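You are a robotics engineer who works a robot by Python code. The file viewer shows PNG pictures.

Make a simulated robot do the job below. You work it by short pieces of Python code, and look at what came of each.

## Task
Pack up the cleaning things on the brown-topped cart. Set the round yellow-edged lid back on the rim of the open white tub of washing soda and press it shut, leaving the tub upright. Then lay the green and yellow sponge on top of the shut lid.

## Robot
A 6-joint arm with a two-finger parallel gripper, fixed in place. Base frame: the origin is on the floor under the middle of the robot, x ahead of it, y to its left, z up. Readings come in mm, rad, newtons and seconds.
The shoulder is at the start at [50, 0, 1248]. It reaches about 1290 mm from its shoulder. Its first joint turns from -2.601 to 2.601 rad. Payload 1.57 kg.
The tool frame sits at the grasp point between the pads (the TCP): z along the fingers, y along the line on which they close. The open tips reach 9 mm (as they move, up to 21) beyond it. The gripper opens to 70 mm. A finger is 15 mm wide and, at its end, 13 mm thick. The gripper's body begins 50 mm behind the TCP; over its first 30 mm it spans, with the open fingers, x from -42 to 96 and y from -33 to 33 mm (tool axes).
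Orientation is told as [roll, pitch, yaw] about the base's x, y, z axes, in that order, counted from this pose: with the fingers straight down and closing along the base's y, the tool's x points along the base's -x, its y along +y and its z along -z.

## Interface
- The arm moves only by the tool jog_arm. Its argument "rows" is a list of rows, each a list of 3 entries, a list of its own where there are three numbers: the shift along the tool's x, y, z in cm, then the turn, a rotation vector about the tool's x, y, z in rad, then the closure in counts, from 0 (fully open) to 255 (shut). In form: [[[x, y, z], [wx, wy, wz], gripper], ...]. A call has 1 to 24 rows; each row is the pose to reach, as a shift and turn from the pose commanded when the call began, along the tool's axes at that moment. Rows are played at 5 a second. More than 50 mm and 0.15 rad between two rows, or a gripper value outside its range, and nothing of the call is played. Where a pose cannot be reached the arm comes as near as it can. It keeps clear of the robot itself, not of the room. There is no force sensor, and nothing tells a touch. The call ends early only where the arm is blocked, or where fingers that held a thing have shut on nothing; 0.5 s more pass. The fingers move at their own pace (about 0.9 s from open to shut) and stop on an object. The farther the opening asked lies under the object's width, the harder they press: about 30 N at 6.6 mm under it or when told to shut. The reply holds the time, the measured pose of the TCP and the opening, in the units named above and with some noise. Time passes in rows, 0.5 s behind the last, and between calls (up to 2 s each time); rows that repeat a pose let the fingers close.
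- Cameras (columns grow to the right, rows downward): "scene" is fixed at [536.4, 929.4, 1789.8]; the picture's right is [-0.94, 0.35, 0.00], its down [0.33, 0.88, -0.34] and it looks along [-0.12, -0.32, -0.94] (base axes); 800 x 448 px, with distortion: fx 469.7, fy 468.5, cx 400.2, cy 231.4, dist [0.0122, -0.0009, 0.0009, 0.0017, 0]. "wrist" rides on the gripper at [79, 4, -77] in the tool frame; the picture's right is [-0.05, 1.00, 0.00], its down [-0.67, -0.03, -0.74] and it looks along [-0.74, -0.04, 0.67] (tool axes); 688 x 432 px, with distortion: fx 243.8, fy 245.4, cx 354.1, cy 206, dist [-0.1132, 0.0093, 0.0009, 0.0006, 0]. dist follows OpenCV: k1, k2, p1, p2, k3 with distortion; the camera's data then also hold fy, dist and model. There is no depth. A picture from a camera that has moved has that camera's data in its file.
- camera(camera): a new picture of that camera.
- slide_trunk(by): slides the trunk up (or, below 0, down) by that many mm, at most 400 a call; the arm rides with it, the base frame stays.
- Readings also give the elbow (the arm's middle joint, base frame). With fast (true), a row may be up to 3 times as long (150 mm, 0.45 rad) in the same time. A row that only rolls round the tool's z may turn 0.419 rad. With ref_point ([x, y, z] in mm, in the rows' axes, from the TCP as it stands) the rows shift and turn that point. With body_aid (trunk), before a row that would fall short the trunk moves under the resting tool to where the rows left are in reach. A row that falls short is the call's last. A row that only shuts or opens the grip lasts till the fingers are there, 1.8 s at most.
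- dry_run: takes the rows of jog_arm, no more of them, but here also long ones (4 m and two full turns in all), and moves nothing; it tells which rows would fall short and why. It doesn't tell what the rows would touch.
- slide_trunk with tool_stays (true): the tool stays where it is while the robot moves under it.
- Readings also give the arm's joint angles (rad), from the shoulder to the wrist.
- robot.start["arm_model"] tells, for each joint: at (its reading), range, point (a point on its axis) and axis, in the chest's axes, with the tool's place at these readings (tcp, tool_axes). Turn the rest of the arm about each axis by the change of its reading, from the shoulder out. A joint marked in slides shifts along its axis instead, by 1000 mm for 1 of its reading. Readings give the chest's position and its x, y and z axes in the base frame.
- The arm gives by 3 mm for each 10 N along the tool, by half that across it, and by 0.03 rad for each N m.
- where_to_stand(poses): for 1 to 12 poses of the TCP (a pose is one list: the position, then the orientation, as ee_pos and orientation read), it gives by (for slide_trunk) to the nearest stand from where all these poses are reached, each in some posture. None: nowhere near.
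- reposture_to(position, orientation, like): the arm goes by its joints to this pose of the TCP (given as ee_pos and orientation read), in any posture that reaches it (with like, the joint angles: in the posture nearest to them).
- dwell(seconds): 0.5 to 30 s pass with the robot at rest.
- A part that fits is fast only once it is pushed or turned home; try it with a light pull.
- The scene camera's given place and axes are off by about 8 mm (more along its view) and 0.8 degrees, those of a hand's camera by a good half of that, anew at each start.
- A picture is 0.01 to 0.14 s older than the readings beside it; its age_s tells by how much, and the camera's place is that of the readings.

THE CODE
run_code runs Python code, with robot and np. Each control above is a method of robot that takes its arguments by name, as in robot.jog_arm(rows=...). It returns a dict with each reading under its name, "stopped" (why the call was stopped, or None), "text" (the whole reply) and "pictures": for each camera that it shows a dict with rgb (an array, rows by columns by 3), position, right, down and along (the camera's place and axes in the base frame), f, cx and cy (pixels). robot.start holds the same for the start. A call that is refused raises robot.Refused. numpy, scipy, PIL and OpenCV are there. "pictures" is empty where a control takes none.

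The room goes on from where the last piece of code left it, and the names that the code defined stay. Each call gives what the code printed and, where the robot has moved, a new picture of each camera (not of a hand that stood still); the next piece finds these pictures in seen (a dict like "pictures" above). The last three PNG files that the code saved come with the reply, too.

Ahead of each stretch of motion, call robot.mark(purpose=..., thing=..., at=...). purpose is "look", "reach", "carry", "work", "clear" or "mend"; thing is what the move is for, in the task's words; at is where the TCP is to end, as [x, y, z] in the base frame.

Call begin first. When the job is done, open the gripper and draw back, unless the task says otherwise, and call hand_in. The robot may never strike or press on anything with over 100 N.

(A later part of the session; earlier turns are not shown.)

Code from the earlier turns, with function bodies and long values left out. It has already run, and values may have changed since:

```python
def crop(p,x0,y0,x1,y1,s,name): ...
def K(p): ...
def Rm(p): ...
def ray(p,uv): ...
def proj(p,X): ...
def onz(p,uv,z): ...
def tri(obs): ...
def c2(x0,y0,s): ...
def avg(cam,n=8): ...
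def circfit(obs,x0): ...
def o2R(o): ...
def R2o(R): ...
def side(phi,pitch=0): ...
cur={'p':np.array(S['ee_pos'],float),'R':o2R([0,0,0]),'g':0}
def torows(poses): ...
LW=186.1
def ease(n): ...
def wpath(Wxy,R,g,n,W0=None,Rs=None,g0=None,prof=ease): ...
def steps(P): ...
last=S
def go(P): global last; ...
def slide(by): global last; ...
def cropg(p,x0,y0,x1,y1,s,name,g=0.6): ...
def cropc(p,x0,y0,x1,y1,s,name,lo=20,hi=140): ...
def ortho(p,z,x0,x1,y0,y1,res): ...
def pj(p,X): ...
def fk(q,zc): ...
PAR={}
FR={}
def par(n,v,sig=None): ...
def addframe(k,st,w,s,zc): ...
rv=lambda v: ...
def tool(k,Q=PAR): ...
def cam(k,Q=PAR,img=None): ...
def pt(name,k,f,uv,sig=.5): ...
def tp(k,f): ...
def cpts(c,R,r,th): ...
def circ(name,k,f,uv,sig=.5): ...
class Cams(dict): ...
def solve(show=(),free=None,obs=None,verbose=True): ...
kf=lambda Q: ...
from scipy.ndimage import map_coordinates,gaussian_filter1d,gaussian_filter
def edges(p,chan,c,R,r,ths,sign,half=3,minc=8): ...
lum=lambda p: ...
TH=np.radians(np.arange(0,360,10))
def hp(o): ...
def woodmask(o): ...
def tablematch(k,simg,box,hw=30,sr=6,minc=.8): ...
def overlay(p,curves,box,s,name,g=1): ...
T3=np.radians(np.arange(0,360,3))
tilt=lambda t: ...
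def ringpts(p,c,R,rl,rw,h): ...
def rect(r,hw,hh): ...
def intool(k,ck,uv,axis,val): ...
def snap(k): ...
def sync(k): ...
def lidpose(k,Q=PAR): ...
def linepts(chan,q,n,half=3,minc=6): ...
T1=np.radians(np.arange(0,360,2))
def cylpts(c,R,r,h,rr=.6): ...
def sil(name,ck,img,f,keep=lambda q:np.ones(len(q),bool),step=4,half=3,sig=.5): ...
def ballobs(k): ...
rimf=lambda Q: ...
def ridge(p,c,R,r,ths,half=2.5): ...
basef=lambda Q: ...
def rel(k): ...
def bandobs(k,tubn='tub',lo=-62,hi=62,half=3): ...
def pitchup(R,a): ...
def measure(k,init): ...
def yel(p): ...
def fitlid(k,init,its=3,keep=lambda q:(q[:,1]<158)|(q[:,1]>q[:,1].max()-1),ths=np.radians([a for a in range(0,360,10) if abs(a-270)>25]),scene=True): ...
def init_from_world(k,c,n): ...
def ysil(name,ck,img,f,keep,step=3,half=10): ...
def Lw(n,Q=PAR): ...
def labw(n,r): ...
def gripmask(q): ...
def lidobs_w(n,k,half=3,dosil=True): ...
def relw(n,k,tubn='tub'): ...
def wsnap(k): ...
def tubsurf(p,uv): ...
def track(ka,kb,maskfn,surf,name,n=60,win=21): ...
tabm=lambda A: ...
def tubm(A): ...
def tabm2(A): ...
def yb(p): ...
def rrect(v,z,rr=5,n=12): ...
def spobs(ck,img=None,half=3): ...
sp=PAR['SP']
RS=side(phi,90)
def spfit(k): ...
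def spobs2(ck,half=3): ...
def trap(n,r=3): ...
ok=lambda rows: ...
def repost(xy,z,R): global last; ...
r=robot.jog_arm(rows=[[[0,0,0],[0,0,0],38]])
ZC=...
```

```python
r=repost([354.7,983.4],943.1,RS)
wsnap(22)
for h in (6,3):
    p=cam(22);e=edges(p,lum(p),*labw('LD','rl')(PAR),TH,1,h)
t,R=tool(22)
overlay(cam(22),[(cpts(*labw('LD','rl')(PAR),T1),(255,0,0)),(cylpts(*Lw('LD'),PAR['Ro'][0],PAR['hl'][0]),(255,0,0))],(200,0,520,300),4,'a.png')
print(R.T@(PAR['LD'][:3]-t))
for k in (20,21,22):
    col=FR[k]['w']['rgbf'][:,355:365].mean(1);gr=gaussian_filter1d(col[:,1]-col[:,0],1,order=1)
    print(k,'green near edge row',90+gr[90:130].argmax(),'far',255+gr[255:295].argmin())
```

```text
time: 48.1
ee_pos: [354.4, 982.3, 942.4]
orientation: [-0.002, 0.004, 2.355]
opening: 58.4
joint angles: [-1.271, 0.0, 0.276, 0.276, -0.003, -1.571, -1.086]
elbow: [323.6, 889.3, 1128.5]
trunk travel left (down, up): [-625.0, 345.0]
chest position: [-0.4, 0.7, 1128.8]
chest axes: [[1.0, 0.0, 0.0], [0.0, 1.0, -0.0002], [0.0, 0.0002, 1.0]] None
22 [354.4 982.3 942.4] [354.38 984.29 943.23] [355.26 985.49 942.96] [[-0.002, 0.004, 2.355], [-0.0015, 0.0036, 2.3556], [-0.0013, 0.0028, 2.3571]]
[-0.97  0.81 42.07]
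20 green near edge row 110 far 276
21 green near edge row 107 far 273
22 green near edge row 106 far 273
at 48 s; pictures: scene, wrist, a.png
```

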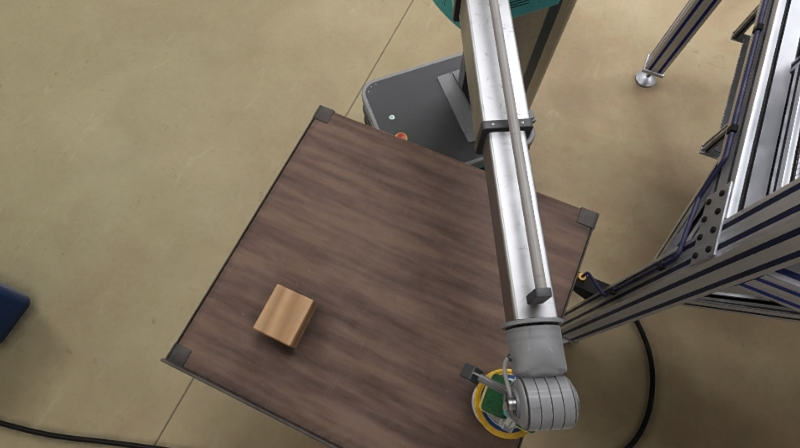

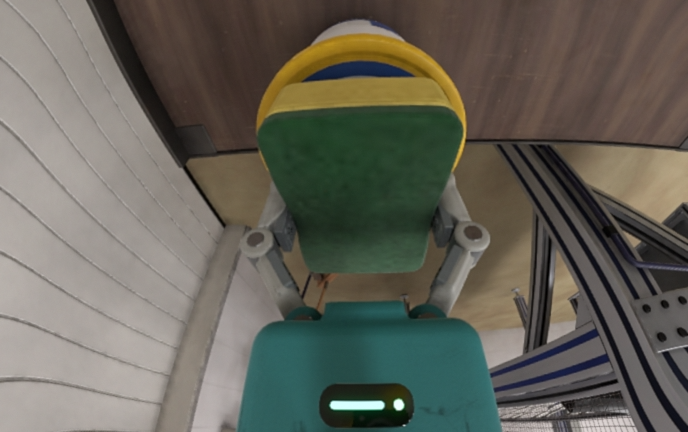

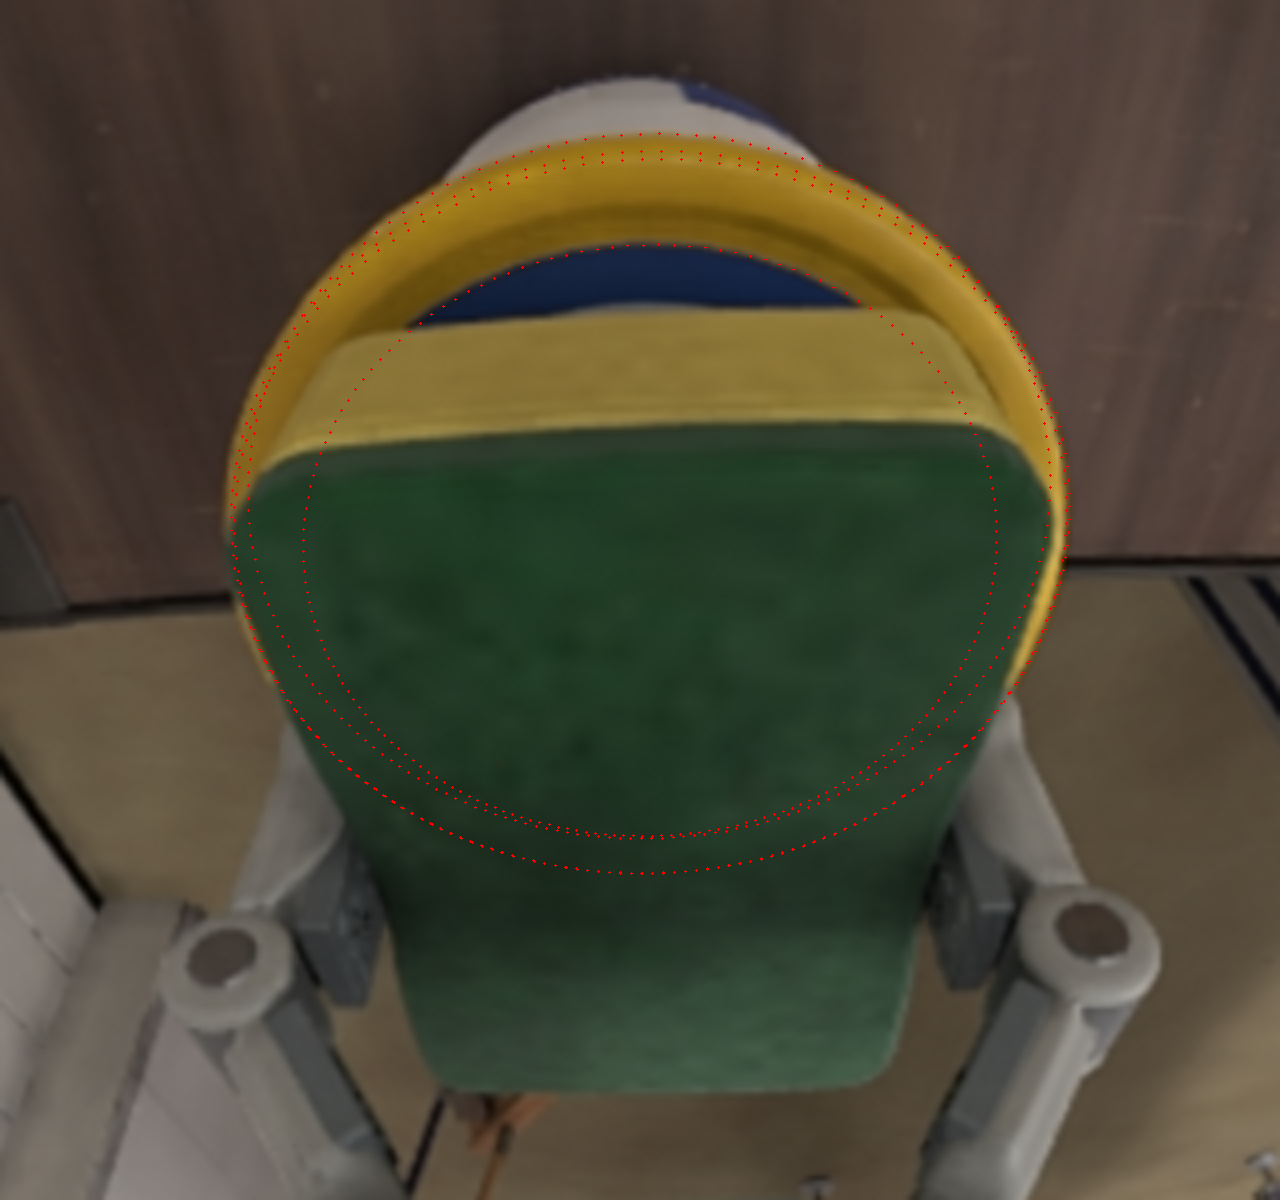

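```python
slide(-19);ZC-=19
robot.mark(purpose='clear',thing='green and yellow sponge',at=[354.7,983.4,1044.])
r=robot.jog_arm(rows=[[[0,0,0],[0,0,0],0]]);print(r['text']);cur['g']=0
```

```text
time: 48.8
ee_pos: [355.6, 982.6, 923.4]
orientation: [0.0, -0.001, 2.357]
opening: 58.7
joint angles: [-1.271, 0.0, 0.274, 0.274, -0.002, -1.569, -1.086]
elbow: [328.1, 888.8, 1107.7]
trunk travel left (down, up): [-606.0, 364.0]
chest position: [0.1, -0.6, 1109.9]
chest axes: [[1.0, 0.0, 0.0002], [0.0, 1.0, 0.0003], [-0.0002, -0.0003, 1.0]]
stopped None cmd [354.7 983.4 924.1]
time: 49.3
ee_pos: [353.9, 983.4, 924.8]
orientation: [0.0, -0.001, 2.357]
opening: 69.8
joint angles: [-1.271, 0.0, 0.274, 0.274, -0.002, -1.569, -1.086]
elbow: [325.2, 889.1, 1110.3]
joints allow a turn about the tool's z of: [4.014, -1.92]
trunk travel left (down, up): [-606.0, 364.0]
chest position: [0.5, 0.3, 1111.6]
chest axes: [[1.0, 0.0, 0.0], [0.0, 1.0, -0.0001], [0.0, 0.0001, 1.0]]
at 49 s; pictures: scene, wrist
```

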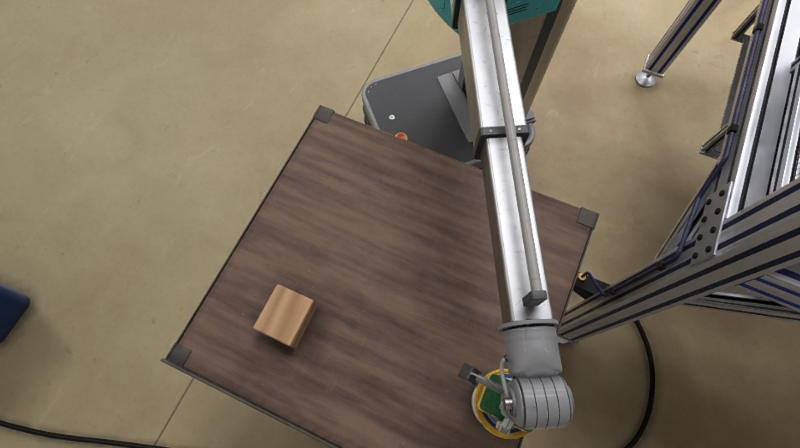

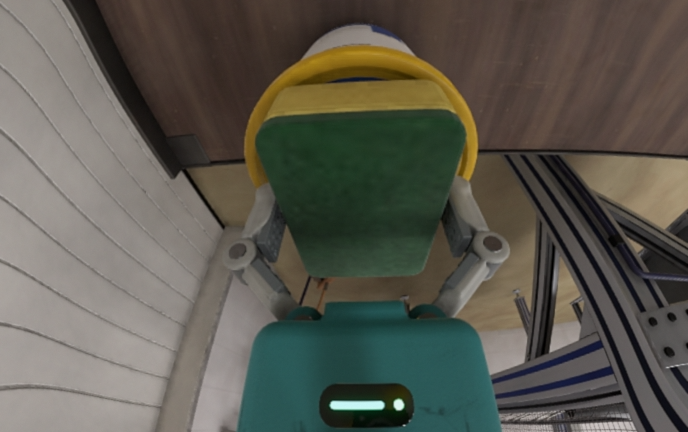

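```python
slide(120);ZC+=120
wsnap(23)
PAR['spz'][:]=934;PAR['SP'][:]=[353.7,984.4,-.784,95,65]
e=spfit(23)
overlay(cam(23),[(cpts(*labw('LD','rl')(PAR),T3),(255,0,0)),(cylpts(*Lw('LD'),PAR['Ro'][0],PAR['hl'][0])[::2],(255,0,0))],(250,0,470,200),5,'a.png')
```

```text
time: 51.2
ee_pos: [354.1, 982.9, 1044.1]
orientation: [0.0, -0.001, 2.357]
opening: 69.8
joint angles: [-1.271, 0.0, 0.274, 0.274, -0.002, -1.569, -1.086]
elbow: [322.5, 886.0, 1229.6]
trunk travel left (down, up): [-726.0, 244.0]
chest position: [-0.6, -0.8, 1229.4]
chest axes: [[1.0, 0.0, -0.0001], [0.0, 1.0, -0.0003], [0.0001, 0.0003, 1.0]]
stopped None cmd [ 354.7  983.4 1044.1]
23 [ 354.1  982.9 1044.1] [ 353.6   984.22 1043.93] [ 354.01  982.08 1043.95] [[0.0, -0.001, 2.357], [-0.0008, -0.0008, 2.356], [-0.0026, 0.001, 2.3571]]
sponge [352.46 984.    -0.79  97.13  65.52] deg -45.0339914544001 rel [ -1.87   0.2  109.98] tool yaw -44.970618691895254 tcp [ 353.93  982.82 1043.98] zaxis [ -0.03  -0.11 100.  ]
at 51 s; pictures: scene, wrist, a.png
```

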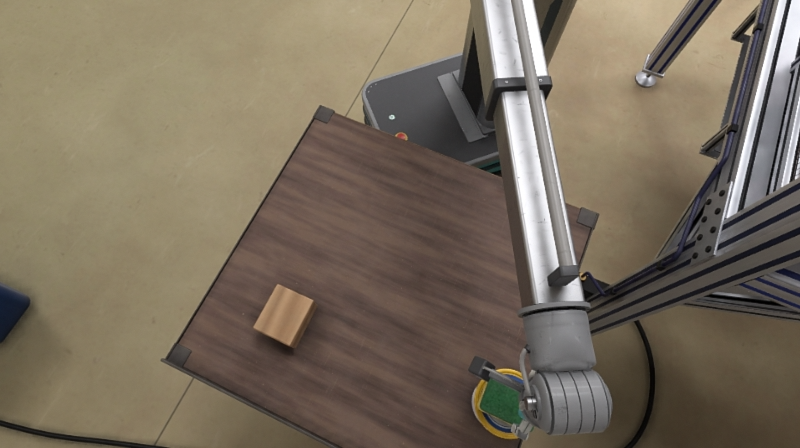

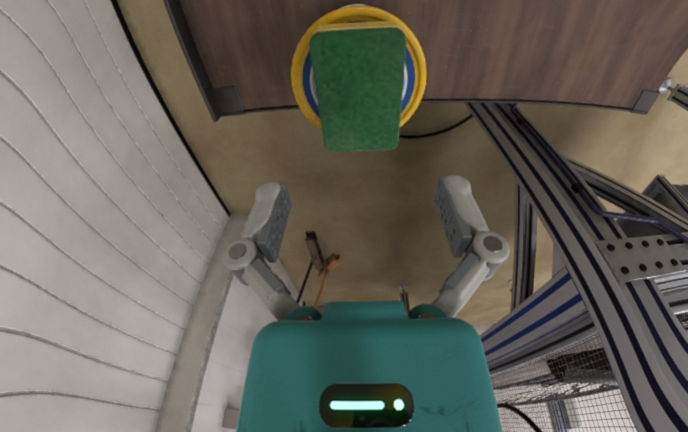

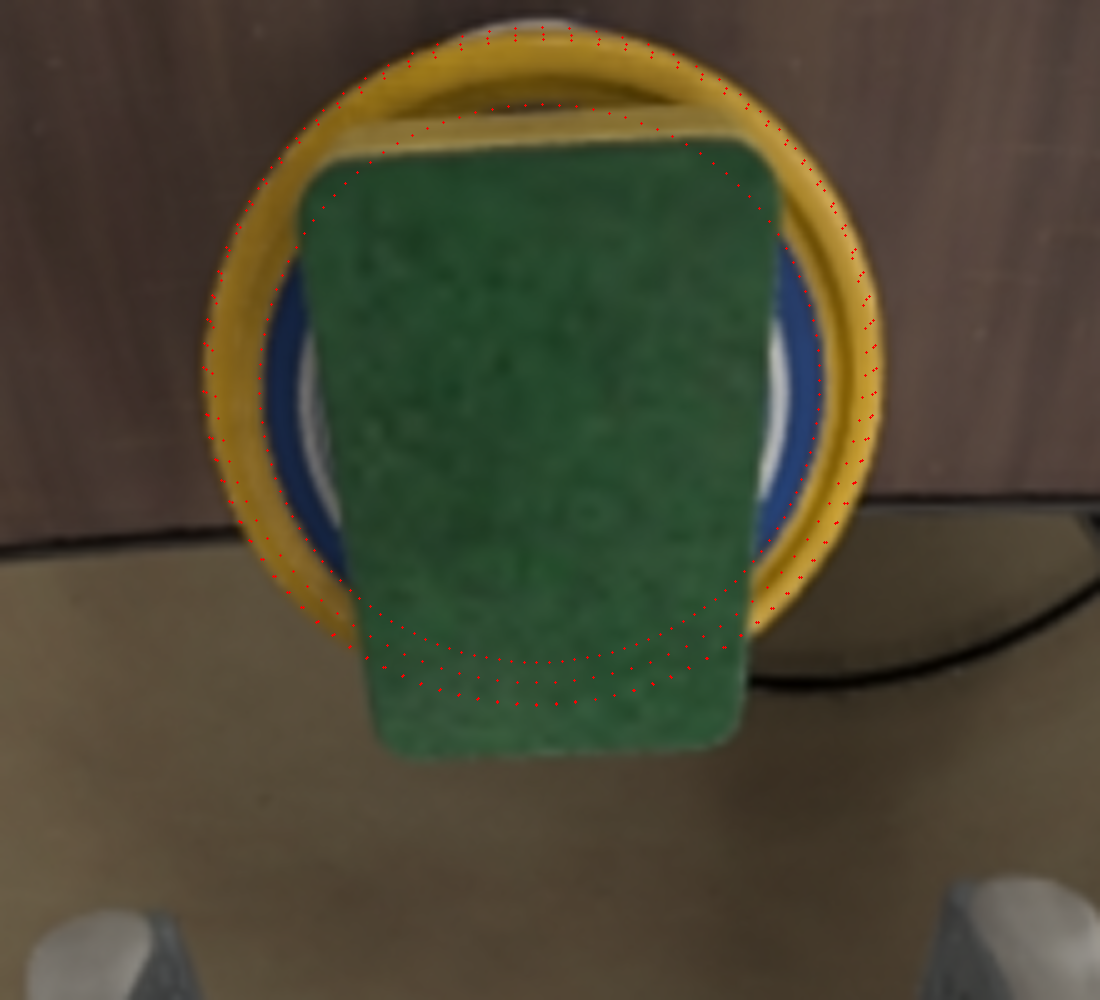

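Request:
hand_in()

```text
Handed in.
```

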